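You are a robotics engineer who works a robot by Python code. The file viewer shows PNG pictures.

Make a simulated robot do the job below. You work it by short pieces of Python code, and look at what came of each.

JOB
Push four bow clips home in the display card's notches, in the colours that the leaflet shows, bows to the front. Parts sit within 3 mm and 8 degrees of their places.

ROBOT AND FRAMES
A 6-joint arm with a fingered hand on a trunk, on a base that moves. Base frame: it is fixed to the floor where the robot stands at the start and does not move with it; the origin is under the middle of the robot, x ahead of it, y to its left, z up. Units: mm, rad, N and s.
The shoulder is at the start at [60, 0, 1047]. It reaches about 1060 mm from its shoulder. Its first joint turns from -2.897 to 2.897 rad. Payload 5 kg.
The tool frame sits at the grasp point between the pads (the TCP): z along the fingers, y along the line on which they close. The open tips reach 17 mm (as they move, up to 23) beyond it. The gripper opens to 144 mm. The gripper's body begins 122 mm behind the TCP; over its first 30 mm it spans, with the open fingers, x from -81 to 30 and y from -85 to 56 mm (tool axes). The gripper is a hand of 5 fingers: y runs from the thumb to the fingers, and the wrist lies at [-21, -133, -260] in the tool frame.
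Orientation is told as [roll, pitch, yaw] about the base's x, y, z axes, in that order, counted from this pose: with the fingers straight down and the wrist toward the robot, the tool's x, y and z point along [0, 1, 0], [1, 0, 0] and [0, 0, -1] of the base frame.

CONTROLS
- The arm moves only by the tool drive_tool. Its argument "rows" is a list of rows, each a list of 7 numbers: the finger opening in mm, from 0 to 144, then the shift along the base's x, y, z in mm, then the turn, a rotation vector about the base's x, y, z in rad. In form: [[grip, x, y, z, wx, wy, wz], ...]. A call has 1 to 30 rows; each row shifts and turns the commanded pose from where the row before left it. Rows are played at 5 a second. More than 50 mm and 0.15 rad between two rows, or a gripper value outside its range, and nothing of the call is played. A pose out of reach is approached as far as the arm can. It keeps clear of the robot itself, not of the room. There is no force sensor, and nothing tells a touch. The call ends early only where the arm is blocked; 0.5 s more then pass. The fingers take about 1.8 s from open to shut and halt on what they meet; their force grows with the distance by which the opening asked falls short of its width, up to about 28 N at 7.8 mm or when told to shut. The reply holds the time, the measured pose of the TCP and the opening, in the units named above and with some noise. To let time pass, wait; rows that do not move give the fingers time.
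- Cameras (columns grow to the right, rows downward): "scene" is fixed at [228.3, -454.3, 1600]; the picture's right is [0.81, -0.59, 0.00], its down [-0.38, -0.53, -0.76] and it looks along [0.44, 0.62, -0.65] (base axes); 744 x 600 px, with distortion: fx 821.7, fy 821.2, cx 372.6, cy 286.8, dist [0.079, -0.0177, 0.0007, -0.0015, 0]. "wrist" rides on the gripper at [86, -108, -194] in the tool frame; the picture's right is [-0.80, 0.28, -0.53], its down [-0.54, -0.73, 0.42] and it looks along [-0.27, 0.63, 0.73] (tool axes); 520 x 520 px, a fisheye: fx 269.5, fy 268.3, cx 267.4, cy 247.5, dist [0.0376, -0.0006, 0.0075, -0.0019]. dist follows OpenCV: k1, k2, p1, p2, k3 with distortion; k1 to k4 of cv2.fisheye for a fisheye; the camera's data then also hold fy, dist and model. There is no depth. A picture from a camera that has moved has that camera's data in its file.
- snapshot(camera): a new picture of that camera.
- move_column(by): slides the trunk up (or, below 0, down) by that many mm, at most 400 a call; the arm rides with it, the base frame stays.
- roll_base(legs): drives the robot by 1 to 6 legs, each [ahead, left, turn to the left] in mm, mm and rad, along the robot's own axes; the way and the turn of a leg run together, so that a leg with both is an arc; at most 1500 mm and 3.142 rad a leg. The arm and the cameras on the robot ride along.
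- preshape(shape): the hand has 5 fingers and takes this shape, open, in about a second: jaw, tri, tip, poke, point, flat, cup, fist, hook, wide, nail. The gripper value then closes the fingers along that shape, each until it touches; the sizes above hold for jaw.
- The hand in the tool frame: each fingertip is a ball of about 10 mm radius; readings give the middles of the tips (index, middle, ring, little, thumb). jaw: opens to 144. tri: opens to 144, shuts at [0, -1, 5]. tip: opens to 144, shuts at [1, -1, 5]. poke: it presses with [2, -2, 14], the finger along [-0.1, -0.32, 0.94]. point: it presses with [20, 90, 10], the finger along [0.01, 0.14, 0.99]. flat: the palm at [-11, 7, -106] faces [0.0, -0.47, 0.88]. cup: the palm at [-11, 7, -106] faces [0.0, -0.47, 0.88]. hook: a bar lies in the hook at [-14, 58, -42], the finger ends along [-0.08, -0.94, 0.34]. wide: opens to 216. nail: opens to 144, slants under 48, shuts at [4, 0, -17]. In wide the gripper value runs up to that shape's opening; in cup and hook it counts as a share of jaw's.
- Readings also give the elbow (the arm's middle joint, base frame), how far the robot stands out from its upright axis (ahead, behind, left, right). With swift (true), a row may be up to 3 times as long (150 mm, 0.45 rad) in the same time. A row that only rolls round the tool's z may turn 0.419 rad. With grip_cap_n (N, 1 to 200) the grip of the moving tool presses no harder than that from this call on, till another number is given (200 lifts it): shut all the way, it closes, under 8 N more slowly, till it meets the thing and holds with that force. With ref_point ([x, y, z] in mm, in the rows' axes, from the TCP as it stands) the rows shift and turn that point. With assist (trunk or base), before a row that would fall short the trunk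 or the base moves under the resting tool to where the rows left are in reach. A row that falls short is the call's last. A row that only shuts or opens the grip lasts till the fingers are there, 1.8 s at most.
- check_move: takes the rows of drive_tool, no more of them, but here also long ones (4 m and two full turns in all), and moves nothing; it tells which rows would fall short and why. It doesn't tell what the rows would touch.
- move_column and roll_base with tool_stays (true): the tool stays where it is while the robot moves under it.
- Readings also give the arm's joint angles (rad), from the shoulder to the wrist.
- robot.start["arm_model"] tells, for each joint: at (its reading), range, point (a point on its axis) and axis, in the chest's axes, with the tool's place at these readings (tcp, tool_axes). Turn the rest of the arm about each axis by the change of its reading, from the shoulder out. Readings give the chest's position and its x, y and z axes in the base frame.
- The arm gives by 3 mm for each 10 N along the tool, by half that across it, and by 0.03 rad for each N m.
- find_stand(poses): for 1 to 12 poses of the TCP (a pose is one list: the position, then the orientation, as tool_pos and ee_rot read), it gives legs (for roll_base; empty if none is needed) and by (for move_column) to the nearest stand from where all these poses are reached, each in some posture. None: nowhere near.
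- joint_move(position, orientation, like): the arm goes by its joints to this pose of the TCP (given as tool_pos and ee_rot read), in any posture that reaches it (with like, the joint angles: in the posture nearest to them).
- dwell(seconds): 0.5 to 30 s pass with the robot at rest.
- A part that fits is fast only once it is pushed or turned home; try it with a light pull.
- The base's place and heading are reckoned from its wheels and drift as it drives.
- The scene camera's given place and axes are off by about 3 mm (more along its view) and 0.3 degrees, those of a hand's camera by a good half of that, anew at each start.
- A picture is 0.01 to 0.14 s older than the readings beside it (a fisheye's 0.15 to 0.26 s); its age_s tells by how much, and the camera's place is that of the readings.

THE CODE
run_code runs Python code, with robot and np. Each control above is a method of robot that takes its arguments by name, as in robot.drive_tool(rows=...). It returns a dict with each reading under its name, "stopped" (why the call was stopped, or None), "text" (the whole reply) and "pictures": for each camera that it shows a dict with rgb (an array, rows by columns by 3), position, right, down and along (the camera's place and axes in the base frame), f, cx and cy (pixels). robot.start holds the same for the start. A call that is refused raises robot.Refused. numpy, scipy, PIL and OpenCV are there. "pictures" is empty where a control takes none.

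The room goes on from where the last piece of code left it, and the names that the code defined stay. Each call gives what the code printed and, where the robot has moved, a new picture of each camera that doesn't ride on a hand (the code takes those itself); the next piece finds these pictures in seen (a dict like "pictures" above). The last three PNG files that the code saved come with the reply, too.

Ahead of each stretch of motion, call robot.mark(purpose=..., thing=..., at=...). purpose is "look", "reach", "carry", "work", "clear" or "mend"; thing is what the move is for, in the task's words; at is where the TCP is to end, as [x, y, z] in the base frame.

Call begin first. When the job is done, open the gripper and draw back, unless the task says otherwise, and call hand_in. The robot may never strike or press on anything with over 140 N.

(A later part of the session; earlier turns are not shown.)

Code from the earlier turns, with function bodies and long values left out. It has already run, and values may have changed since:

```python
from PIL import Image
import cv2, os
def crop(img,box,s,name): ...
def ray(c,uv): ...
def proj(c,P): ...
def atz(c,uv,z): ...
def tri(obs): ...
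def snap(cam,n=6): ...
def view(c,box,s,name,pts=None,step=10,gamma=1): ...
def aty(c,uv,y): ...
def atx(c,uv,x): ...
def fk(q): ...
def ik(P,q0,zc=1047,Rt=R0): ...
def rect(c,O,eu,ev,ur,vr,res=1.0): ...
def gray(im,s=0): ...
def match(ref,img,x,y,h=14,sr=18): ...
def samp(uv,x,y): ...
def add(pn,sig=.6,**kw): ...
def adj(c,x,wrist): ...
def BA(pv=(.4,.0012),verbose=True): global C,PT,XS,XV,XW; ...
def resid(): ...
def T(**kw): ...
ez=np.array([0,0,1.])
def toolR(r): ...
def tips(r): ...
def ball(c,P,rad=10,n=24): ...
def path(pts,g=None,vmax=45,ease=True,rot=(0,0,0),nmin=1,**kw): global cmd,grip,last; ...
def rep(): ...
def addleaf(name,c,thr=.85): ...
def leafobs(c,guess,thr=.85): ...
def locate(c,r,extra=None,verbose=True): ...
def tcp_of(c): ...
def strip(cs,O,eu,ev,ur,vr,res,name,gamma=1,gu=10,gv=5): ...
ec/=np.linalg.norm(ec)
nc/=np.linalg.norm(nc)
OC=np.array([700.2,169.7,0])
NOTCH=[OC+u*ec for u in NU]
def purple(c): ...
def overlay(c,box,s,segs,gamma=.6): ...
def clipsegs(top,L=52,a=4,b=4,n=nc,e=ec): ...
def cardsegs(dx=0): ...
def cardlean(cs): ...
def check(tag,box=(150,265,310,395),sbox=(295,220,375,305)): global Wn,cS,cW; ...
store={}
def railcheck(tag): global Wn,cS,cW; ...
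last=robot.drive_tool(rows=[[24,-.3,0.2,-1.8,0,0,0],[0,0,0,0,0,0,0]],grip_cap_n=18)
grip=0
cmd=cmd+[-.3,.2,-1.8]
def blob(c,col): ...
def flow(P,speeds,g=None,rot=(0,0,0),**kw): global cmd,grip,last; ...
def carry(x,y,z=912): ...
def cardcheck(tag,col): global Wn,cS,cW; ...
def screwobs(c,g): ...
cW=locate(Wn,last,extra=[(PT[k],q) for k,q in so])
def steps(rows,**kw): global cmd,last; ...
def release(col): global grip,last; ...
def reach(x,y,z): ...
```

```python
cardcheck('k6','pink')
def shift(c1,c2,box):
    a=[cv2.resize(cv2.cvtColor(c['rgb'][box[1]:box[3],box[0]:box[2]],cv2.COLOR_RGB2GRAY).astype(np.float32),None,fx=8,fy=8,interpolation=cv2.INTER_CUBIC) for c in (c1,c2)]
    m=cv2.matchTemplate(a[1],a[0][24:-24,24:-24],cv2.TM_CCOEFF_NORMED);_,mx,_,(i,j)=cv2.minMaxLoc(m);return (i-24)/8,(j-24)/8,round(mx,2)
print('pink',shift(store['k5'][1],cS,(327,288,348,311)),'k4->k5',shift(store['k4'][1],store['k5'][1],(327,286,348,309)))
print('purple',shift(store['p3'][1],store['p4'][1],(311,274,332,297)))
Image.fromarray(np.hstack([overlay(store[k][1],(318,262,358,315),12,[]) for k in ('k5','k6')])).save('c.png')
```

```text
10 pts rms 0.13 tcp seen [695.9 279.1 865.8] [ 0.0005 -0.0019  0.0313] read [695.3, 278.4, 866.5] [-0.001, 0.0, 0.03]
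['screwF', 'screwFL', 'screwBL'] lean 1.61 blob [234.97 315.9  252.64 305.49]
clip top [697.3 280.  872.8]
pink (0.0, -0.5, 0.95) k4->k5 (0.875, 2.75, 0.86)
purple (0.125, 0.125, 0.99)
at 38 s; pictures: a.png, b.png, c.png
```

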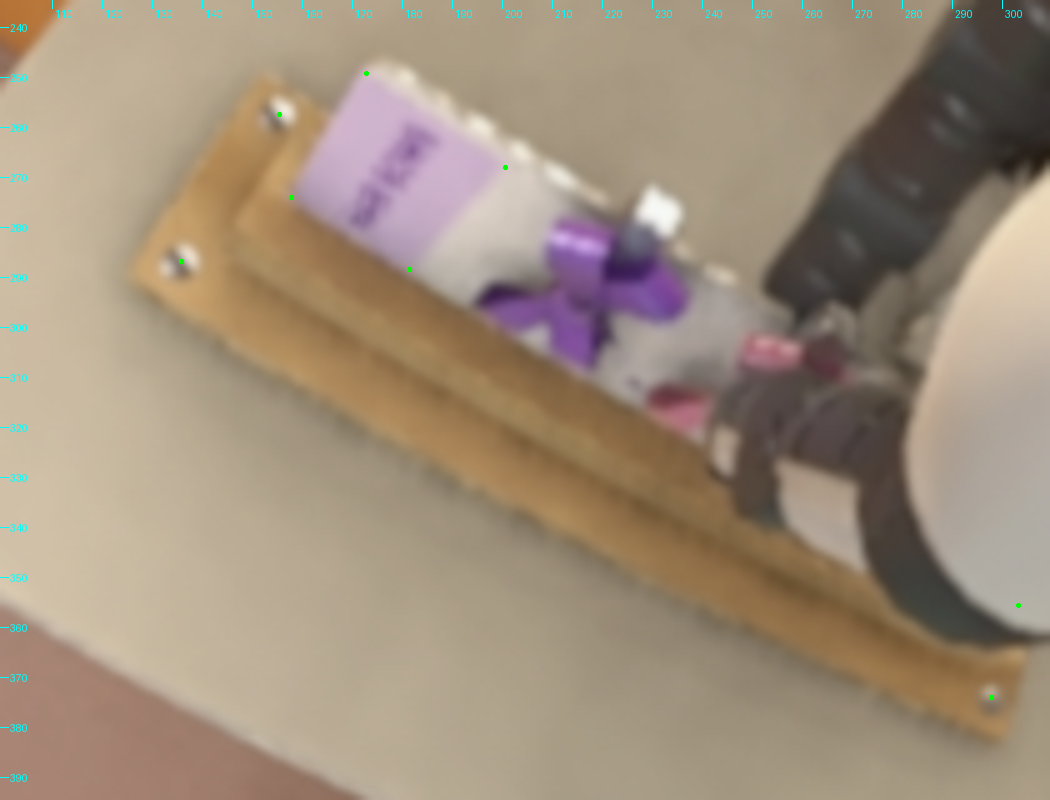

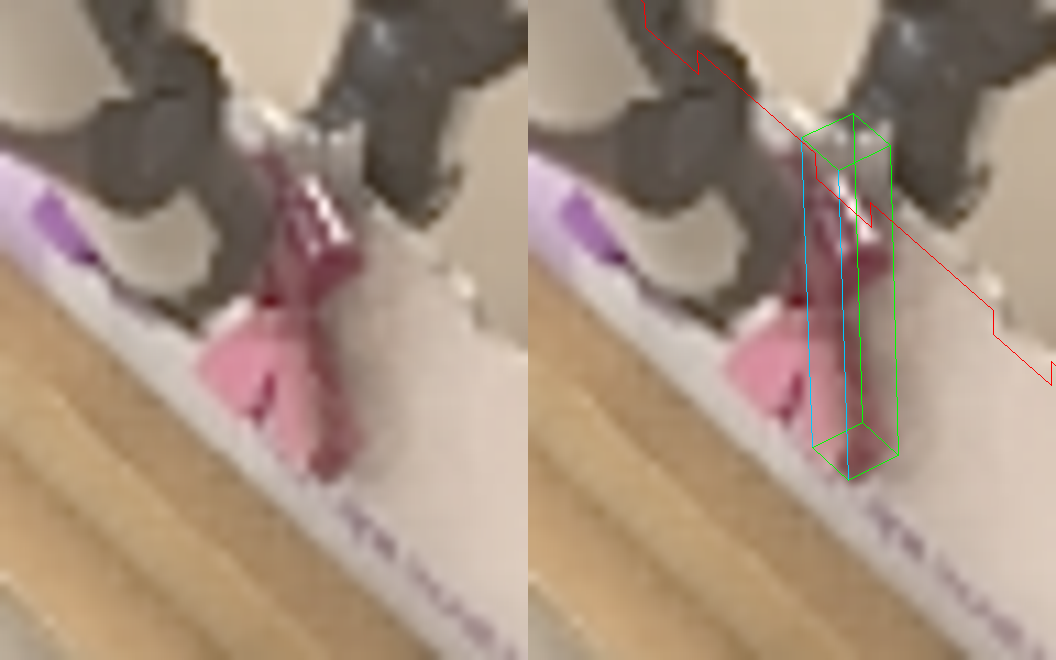

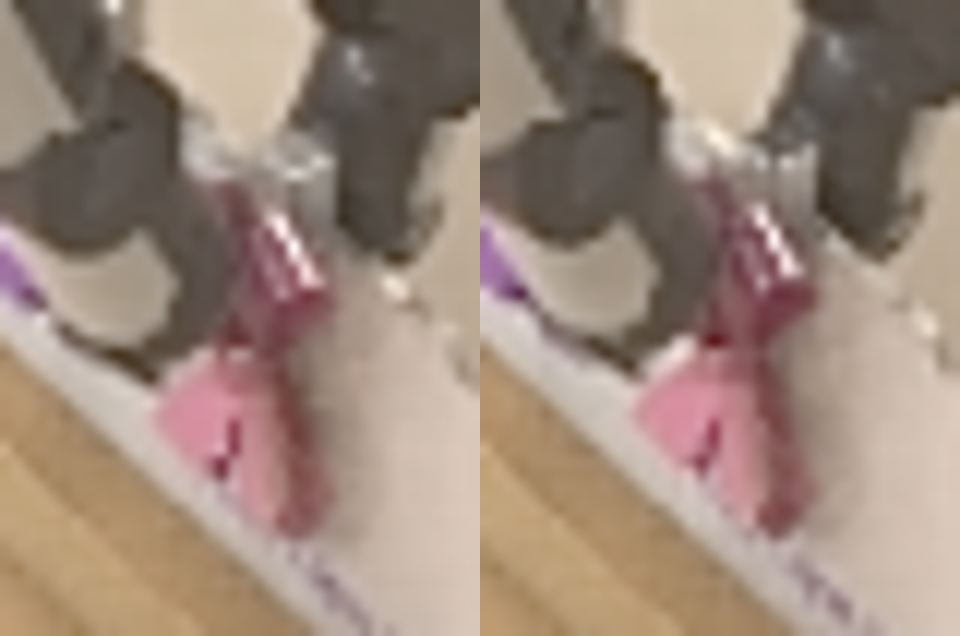

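```python
robot.mark(purpose='clear',thing='pink bow clip',at=[694,279,895])
last=robot.drive_tool(rows=[[0,-.4,0,-2,0,0,0],[34,0,0,0,0,0,0]]);grip=34;cmd=cmd+[-.4,0,-2];rep()
robot.mark(purpose='reach',thing='yellow bow clip',at=[701,43,851])
reach(699.6,44.7,850.0)
railcheck('y0');print(blob(Wn,'yellow'),cardlean(cS))
view(cS,(290,235,400,345),9,'c.png')
```

```text
cmd [693.5 280.7 864.2] got [694.8, 278.6, 865.0] [-0.001, 0.0, 0.031] gap 32.2 tips [-0.7, 28.4, 6.6] [0.1, -28.6, 5.0] stopped None t 39.6
cmd [699.6  44.7 850. ] got [699.4, 44.3, 851.4] [-0.001, 0.0, 0.031] gap 32.2 tips [-0.7, 28.4, 6.6] [-0.1, -27.8, 5.1] stopped None t 43.4
25 pts rms 0.06 tcp seen [700.5  43.  851.5] [0.0021 0.0013 0.0298] read [699.4, 44.3, 851.4] [-0.001, 0.0, 0.031]
[235.26 313.99 252.6  305.36] 3.72
at 43 s; pictures: scene, a.png, b.png, c.png
```

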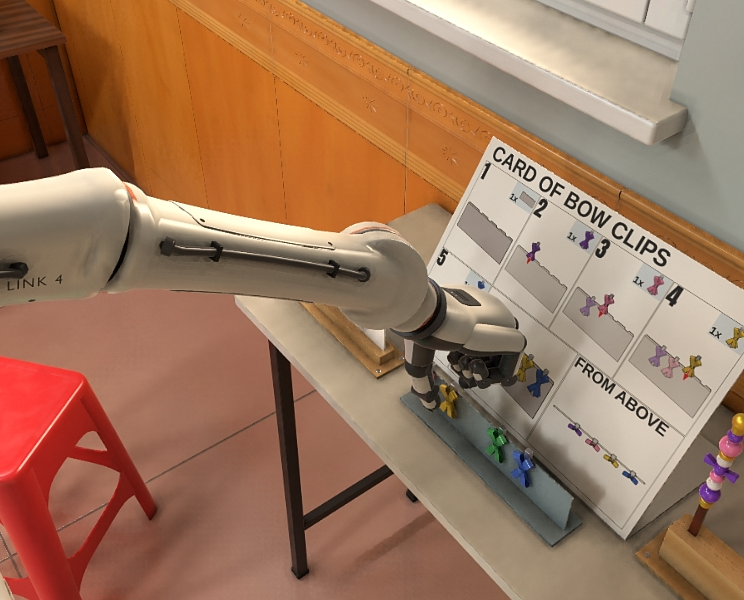

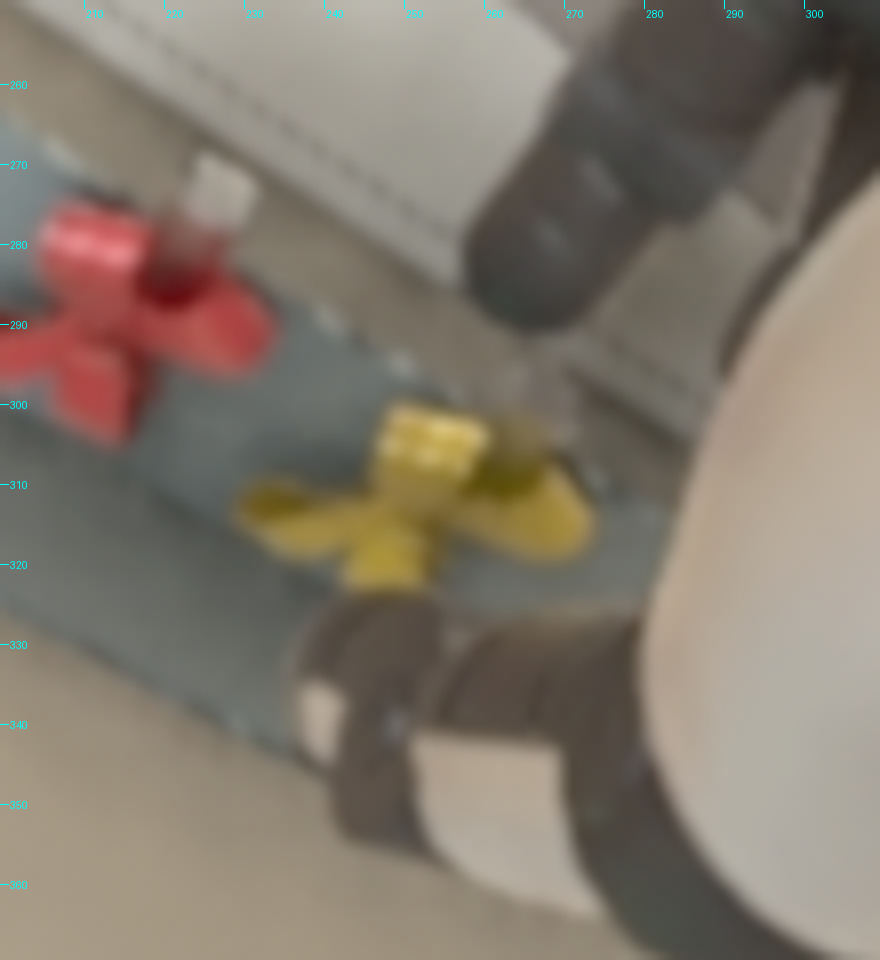

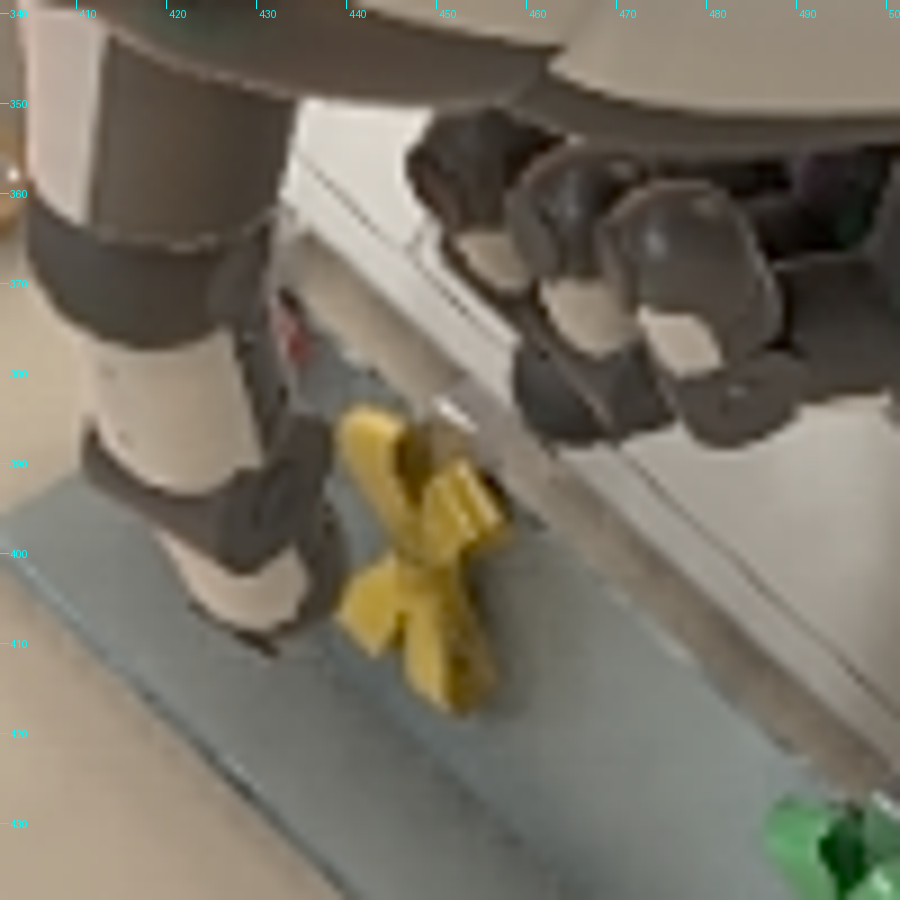

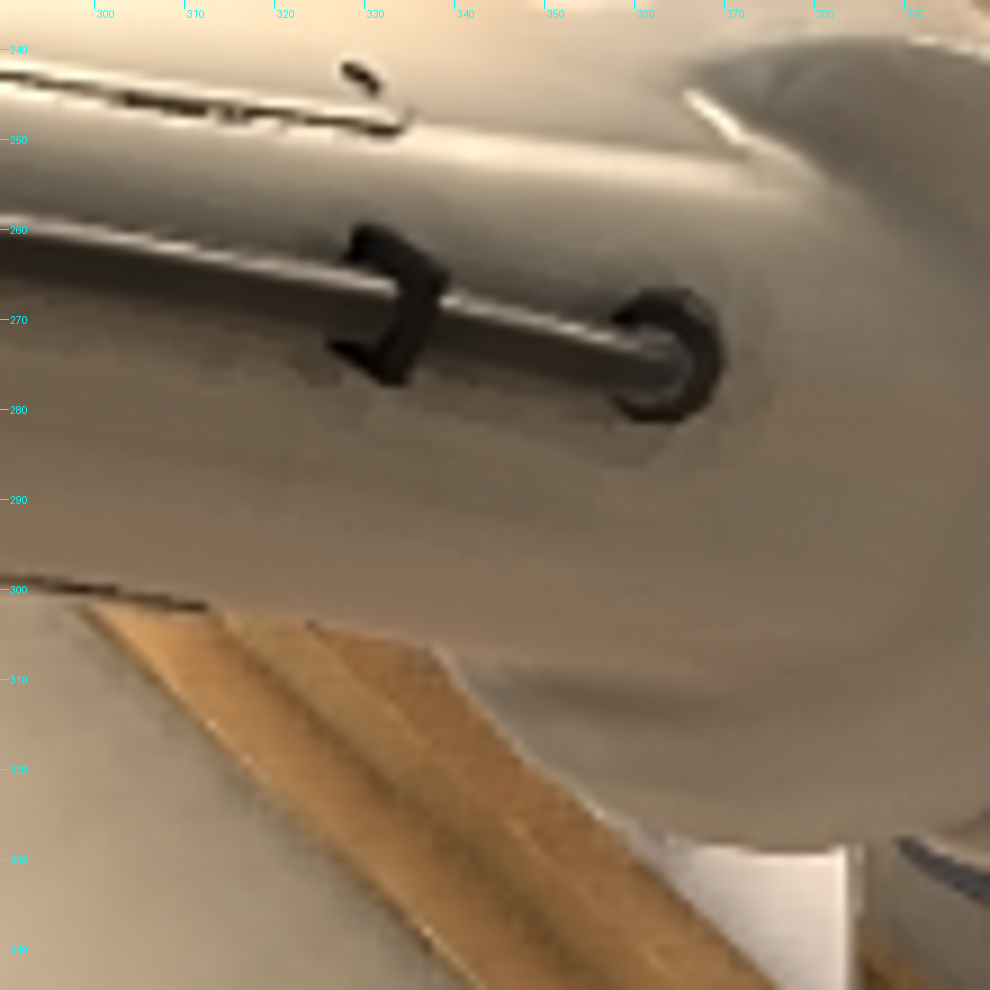

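```python
last=robot.drive_tool(rows=[[0,0,0,0,0,0,0]],grip_cap_n=18);grip=0;rep()
railcheck('y1');print(blob(Wn,'yellow'))
strip([C['W3'],cW],OC,ec,ez,(-190,0),(800,885),.18,'c.png')
```

```text
cmd [699.6  44.7 850. ] got [699.7, 44.3, 851.6] [-0.001, -0.001, 0.031] gap 7.4 tips [0.9, 14.3, 5.6] [-0.6, -14.7, 3.5] stopped None t 45.1
25 pts rms 0.06 tcp seen [701.   43.7 851.9] [ 0.0016 -0.0003  0.0302] read [699.7, 44.3, 851.6] [-0.001, -0.001, 0.031]
[235.39 315.66 252.91 305.3 ]
at 45 s; pictures: scene, a.png, b.png, c.png
```

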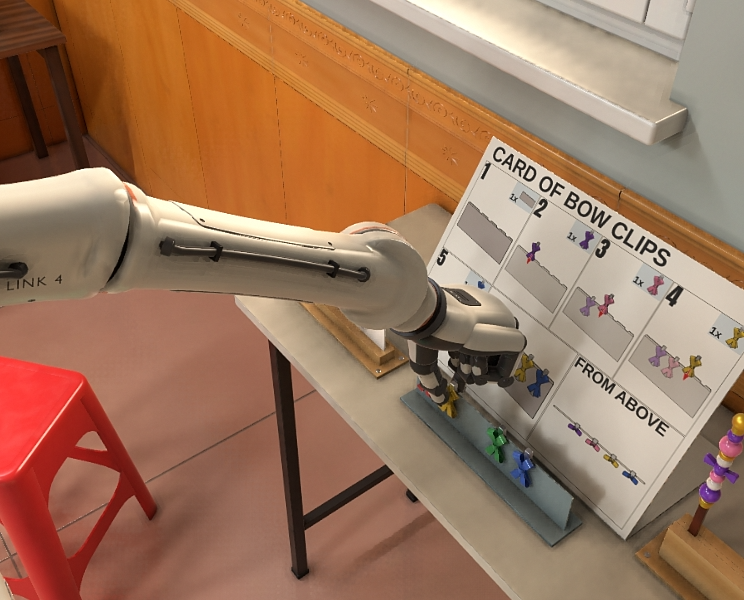

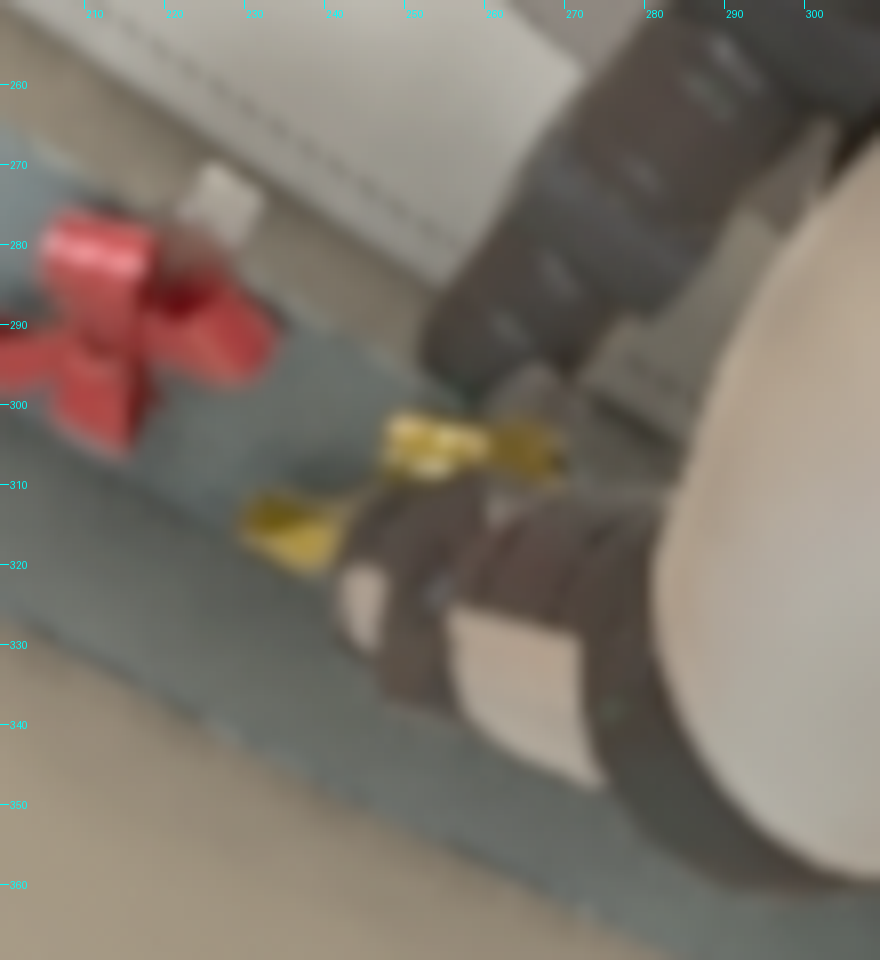

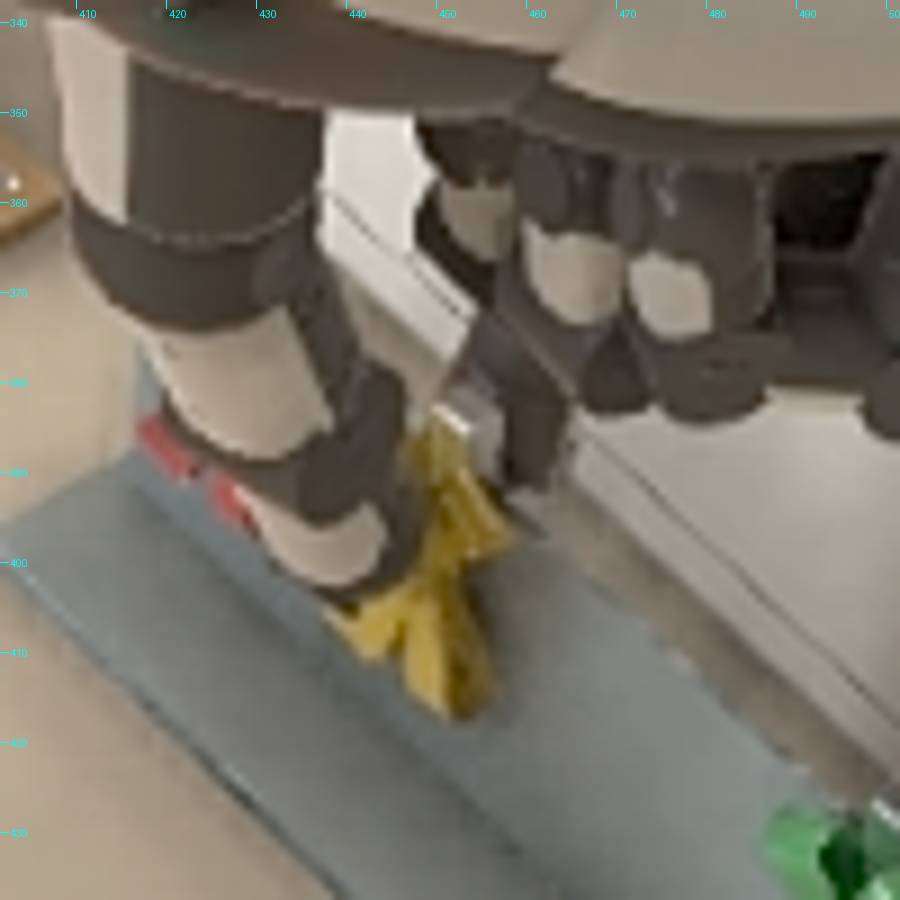

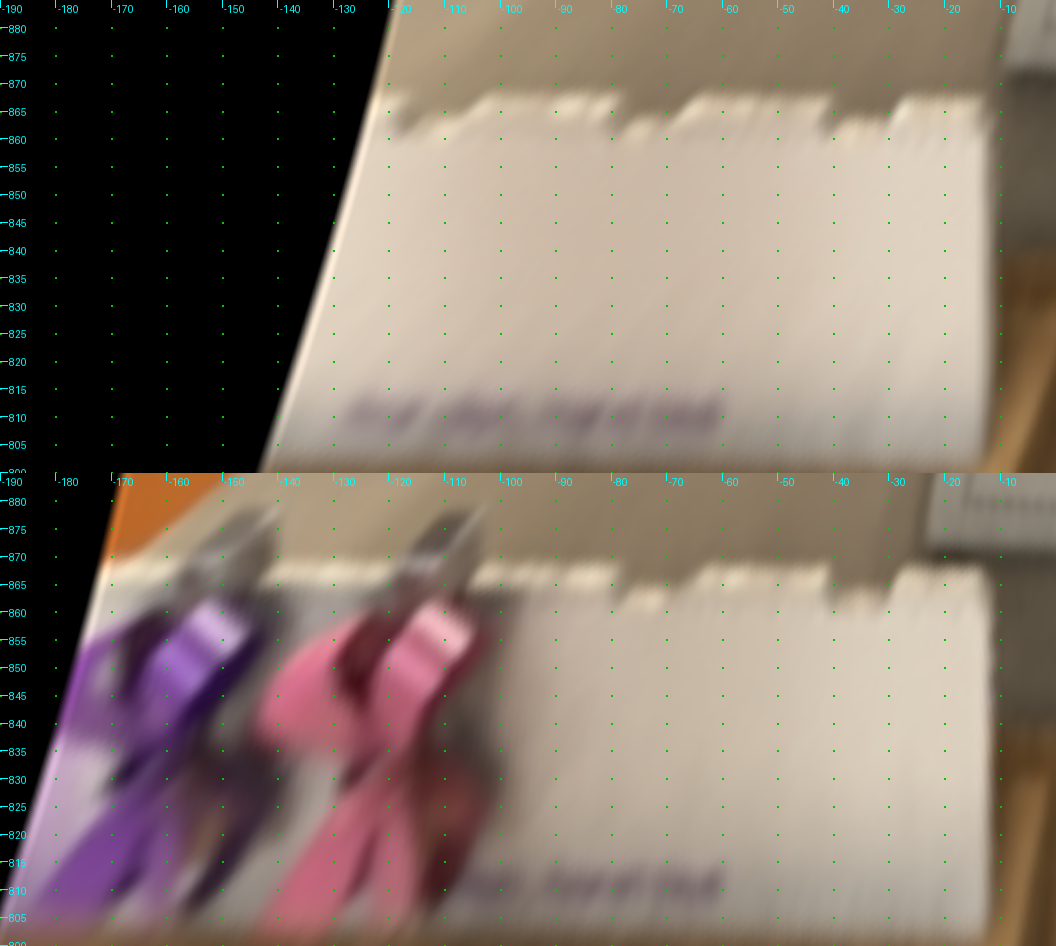

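```python
robot.mark(purpose='carry',thing='yellow bow clip',at=[696.5,241.6,913])
def carry(x,y,z=912):
    x0,y0,_=cmd
    return flow([[x0,y0,906],[x0,y0+7,921],[x0-.7,y0+28,930],[x+1,y-30,930],[x,y-7,924],[x,y,917],[x,y,z]],([5,9,13,15,17,24,32],40,[27,17,10,5,2]),rot=(0,.003,0))
carry(695.7,243.0)
OFF=np.array([1.5,.7,6.6]);cardcheck('y2','yellow')
strip([cW],[*OC[:2],872],ec,nc,(-170,-40),(-20,12),.12,'c.png',gamma=.8)
```

```text
cmd [695.7 243.  912. ] got [696.3, 242.6, 912.5] [-0.001, 0.0, 0.031] gap 7.3 tips [0.4, 13.3, 5.5] [-0.6, -14.7, 3.5] stopped None t 49.2
9 pts rms 0.13 tcp seen [696.7 242.  912.5] [ 0.0005 -0.0004  0.03  ] read [696.3, 242.6, 912.5] [-0.001, 0.0, 0.031]
['screwF', 'screwFL'] lean -1.24 blob [235.61 315.89 252.92 305.42]
clip top [698.2 242.7 919.1]
at 49 s; pictures: scene, a.png, b.png, c.png
```

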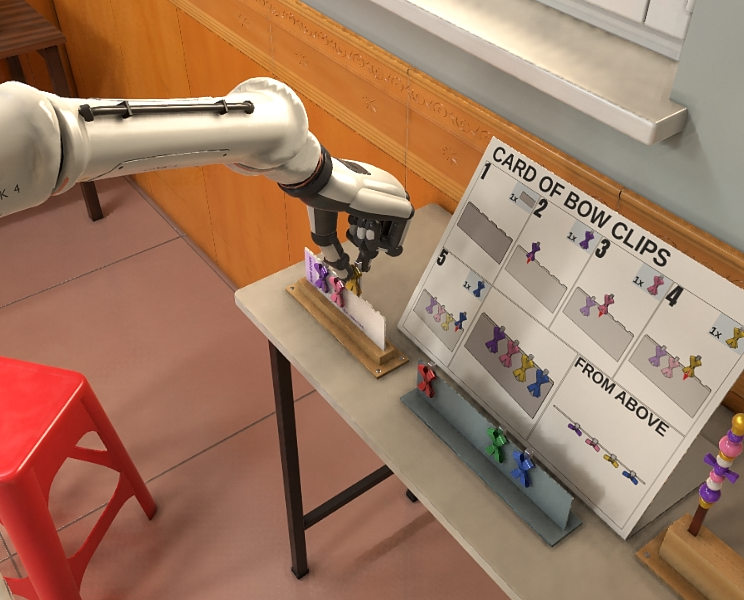

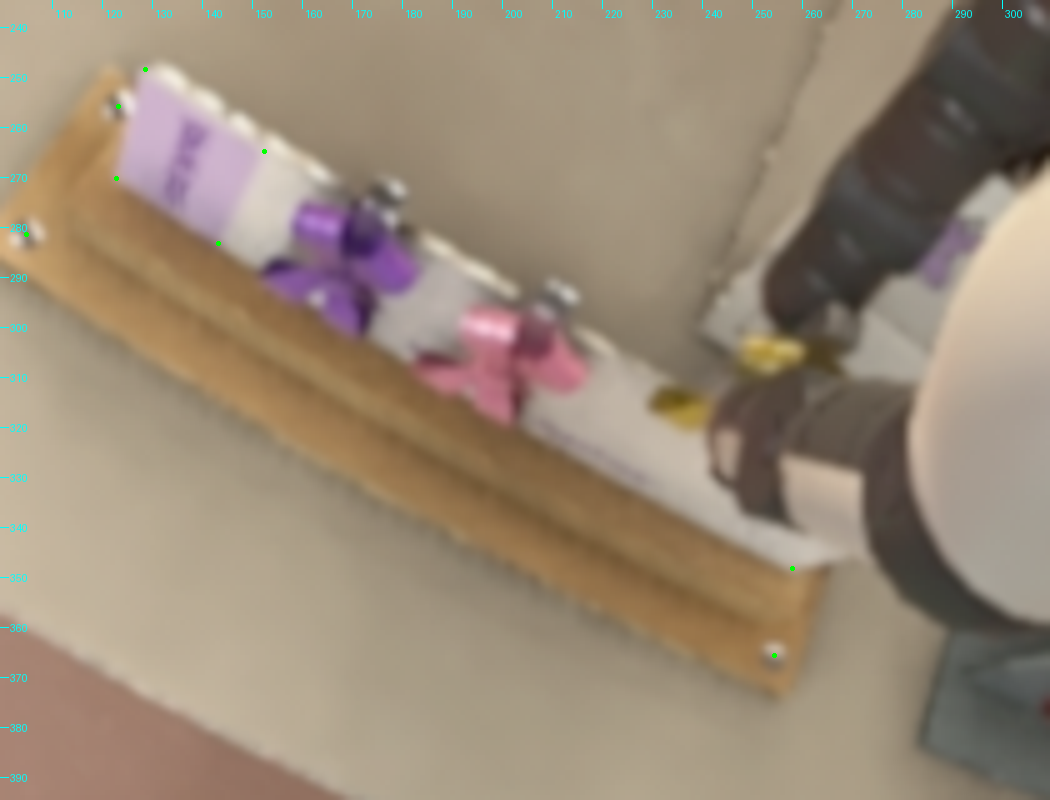

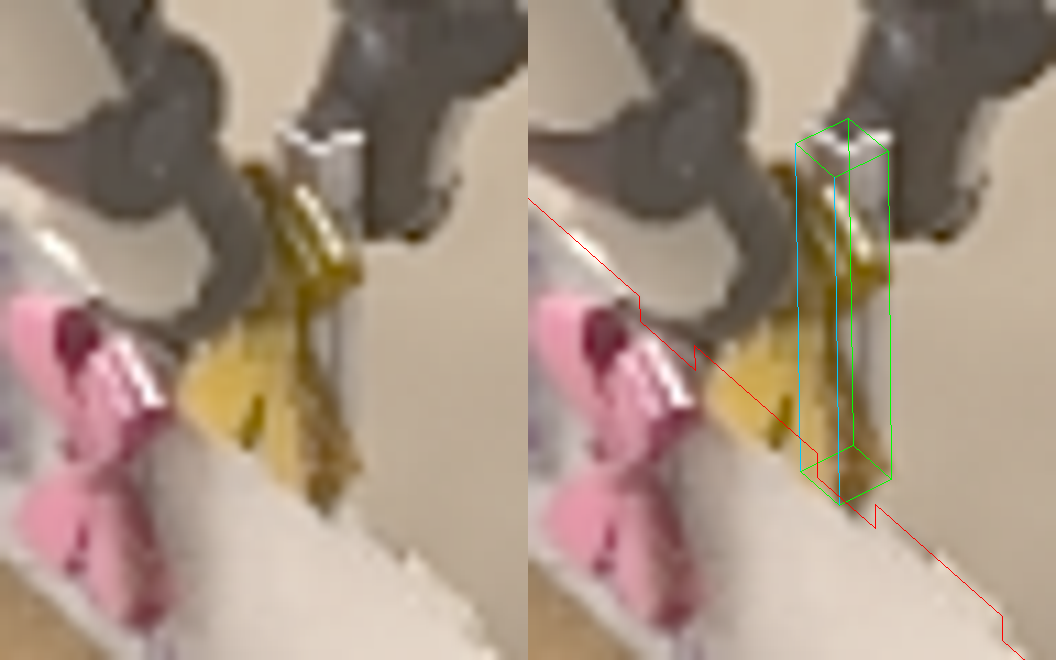

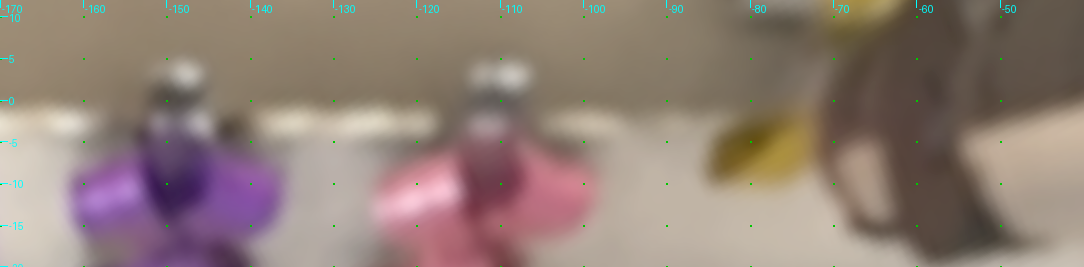

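```python
robot.mark(purpose='work',thing='yellow bow clip',at=[696.3,241.7,865])
b0=blob(Wn,'yellow')
steps([[-.3,0,-3],[0,0,-3],[0,0,-4],[0,0,-5]])
cardcheck('y3','yellow')
if np.abs(blob(Wn,'yellow')-b0).max()<1.6 and cW['tcp'][2]-cmd[2]<3 and abs(cardlean(cS)+.8)<2:
    d=NOTCH[2][:2]-(cW['tcp']+OFF)[:2];d=np.where(np.abs(d)>.7,d*.7,0);print('corr',d)
    steps([[d[0],d[1],-5],[0,0,-7],[0,0,-7],[0,0,-5],[0,0,-2]])
    cardcheck('y4','yellow')
```

```text
cmd [695.4 243.  897. ] got [696.0, 241.6, 898.9] [-0.001, 0.002, 0.031] gap 7.3 tips [0.4, 13.3, 5.5] [-0.6, -14.7, 3.5] stopped None t 50.2
8 pts rms 0.12 tcp seen [696.4 241.5 901.5] [-0.0018 -0.002   0.03  ] read [696.0, 241.6, 898.9] [-0.001, 0.002, 0.031]
['screwF', 'screwFL'] lean -1.86 blob [235.61 315.93 252.85 305.29]
clip top [697.9 242.2 908.1]
at 50 s; pictures: scene, a.png, b.png
```

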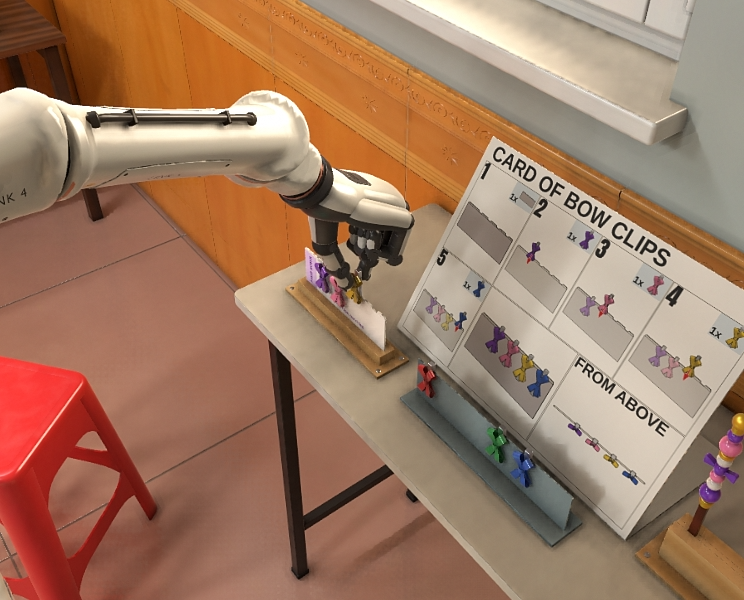

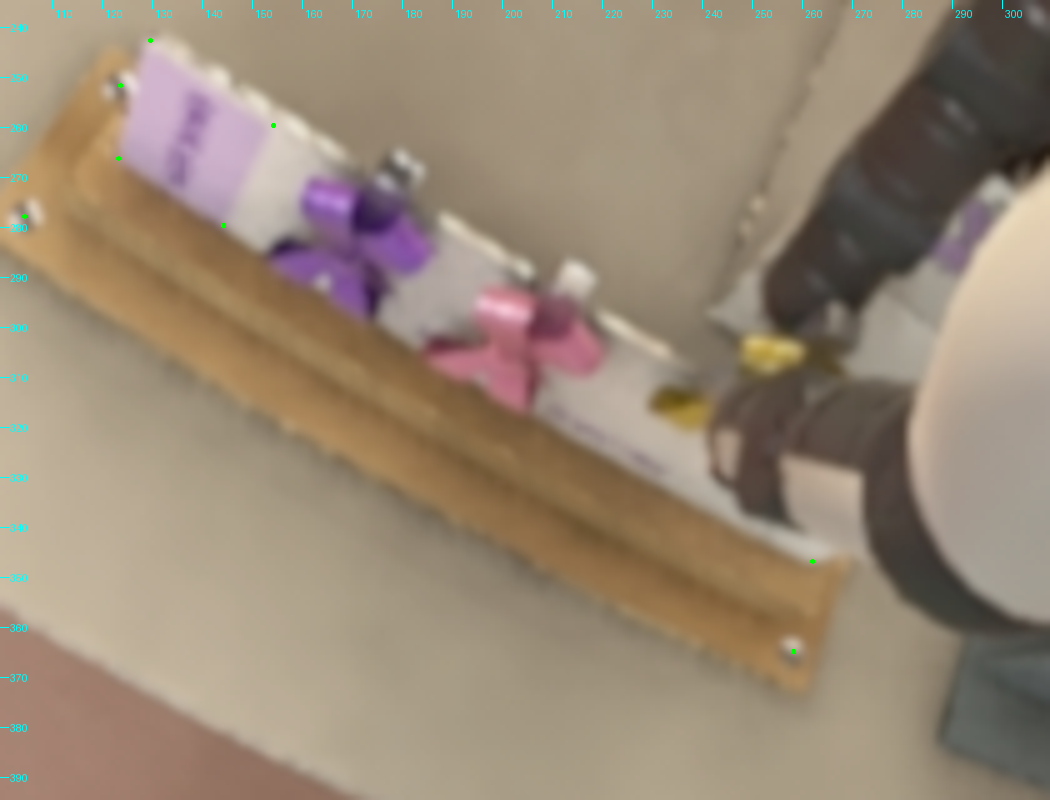

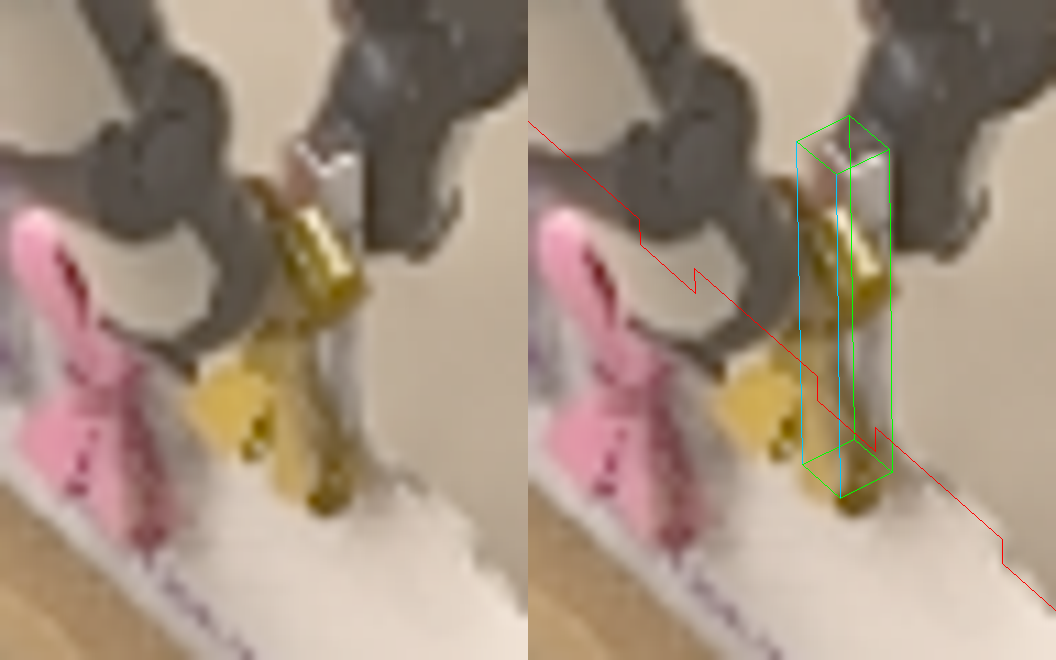

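```python
cardcheck('y3b','yellow');print(Wn['age_s'])
```

```text
8 pts rms 0.13 tcp seen [696.4 241.5 901.5] [-0.0017 -0.002   0.0301] read [696.0, 241.6, 898.9] [-0.001, 0.002, 0.031]
['screwF', 'screwFL'] lean -1.86 blob [235.61 315.93 252.86 305.29]
clip top [697.9 242.2 908.1]
0.228
at 50 s; pictures: a.png, b.png
```

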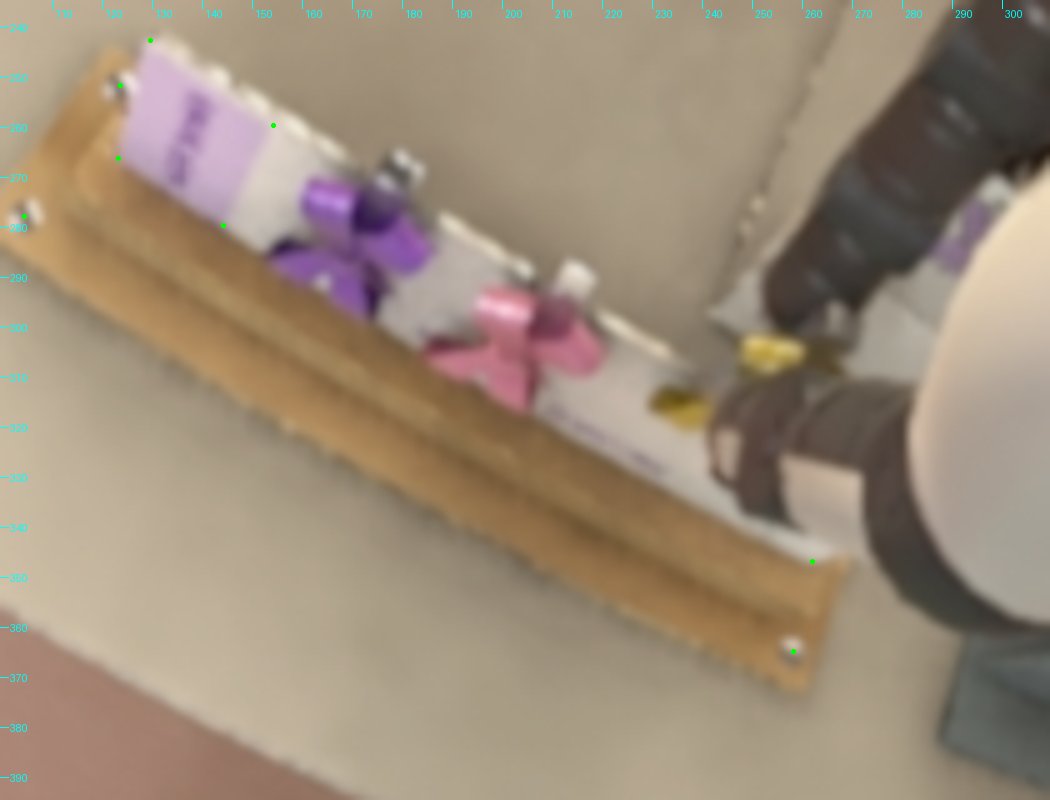

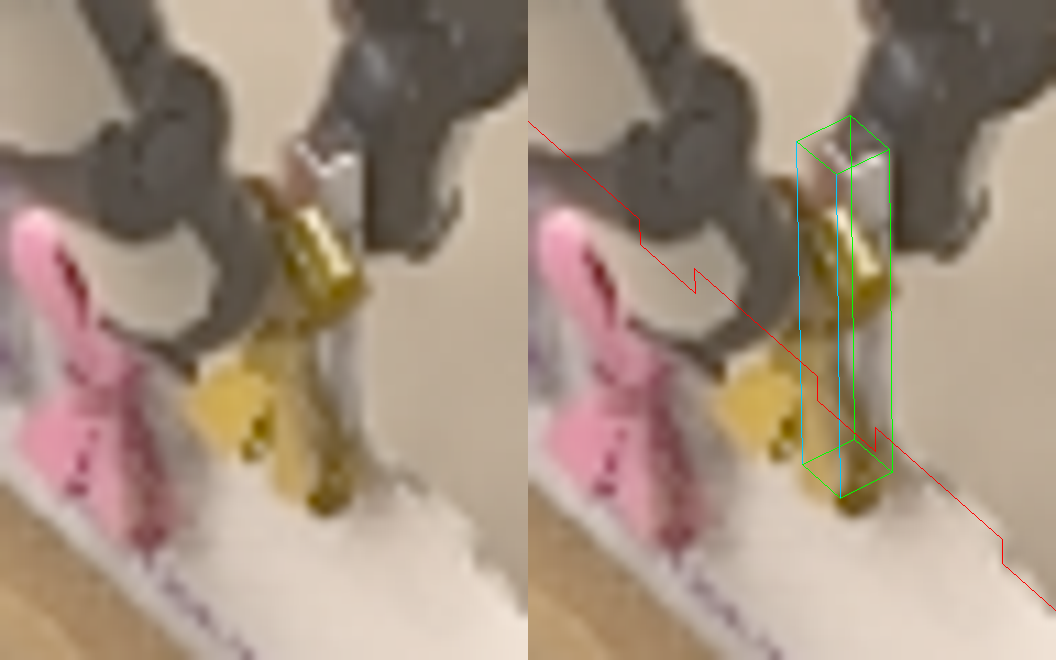

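```python
steps([[0,.3,-5],[0,0,-7],[0,0,-7],[0,0,-5],[0,0,-2]])
cardcheck('y4','yellow')
```

```text
cmd [695.4 243.3 871. ] got [696.8, 242.3, 872.9] [-0.001, 0.002, 0.031] gap 7.3 tips [0.4, 13.3, 5.5] [-0.6, -14.7, 3.5] stopped None t 51.5
12 pts rms 0.08 tcp seen [696.  241.2 874.9] [0.0008 0.0001 0.0309] read [696.8, 242.3, 872.9] [-0.001, 0.002, 0.031]
['screwF', 'screwFL'] lean 0.17 blob [234.44 316.39 253.02 305.28]
clip top [697.5 241.9 881.5]
at 52 s; pictures: scene, a.png, b.png
```

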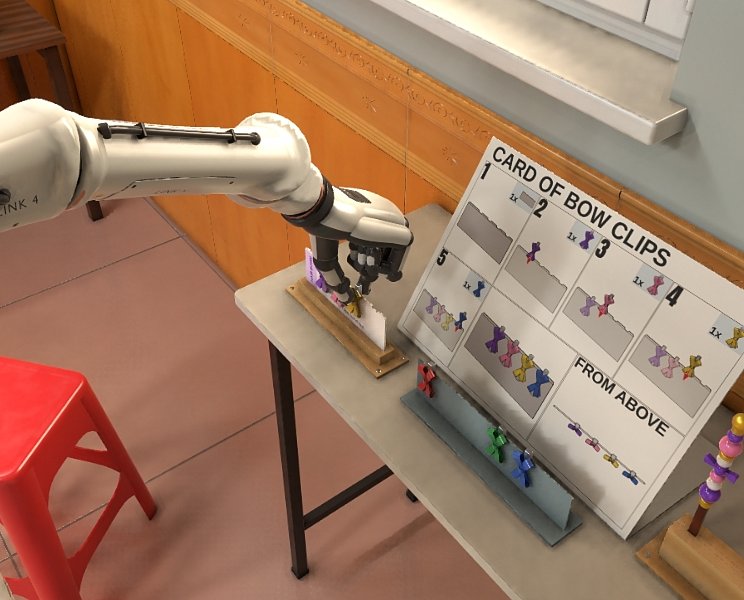

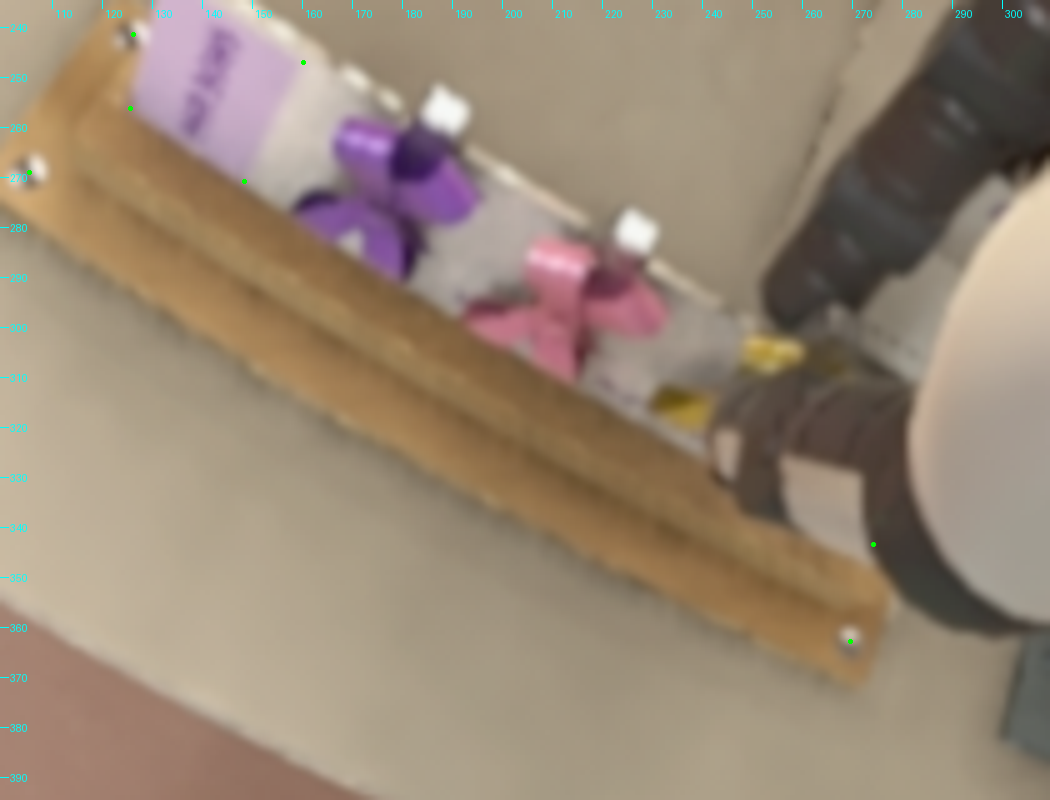

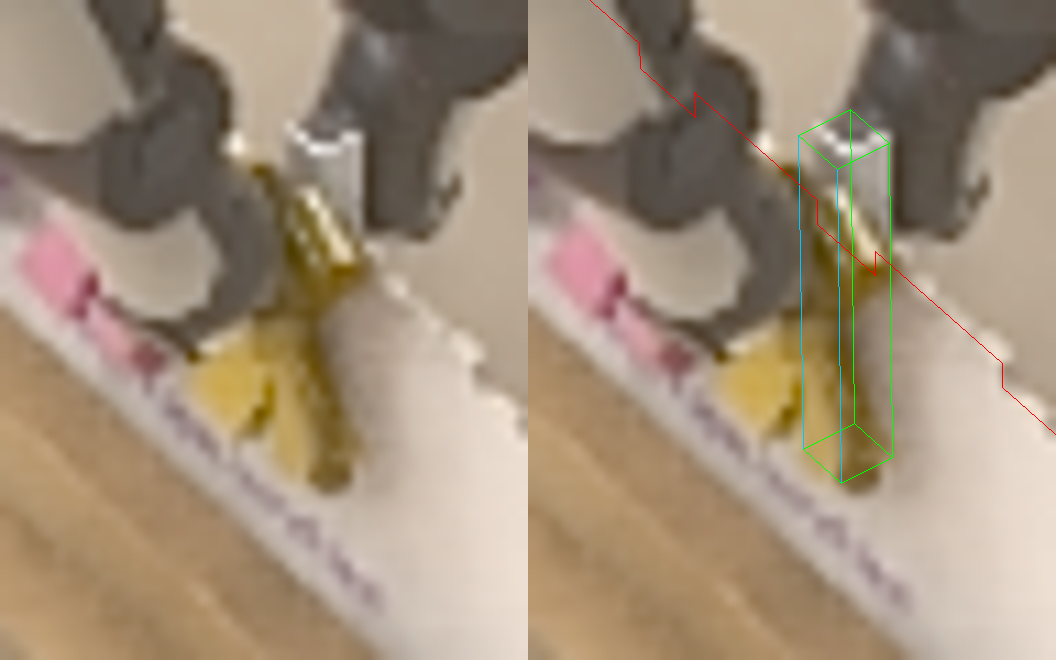

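```python
steps([[-.3,.3,-4],[0,0,-4],[0,0,-2.5],[0,0,-2]])
cardcheck('y5','yellow')
```

```text
cmd [695.1 243.6 858.5] got [697.4, 242.0, 863.6] [-0.001, -0.004, 0.031] gap 7.3 tips [0.4, 13.3, 5.5] [-0.6, -14.7, 3.5] stopped None t 52.6
10 pts rms 0.07 tcp seen [696.5 241.9 865.3] [ 0.0016 -0.0027  0.0308] read [697.4, 242.0, 863.6] [-0.001, -0.004, 0.031]
['screwF', 'screwFL'] lean 2.9 blob [233.11 317.31 253.22 305.32]
clip top [698.  242.6 871.9]
at 53 s; pictures: scene, a.png, b.png
```

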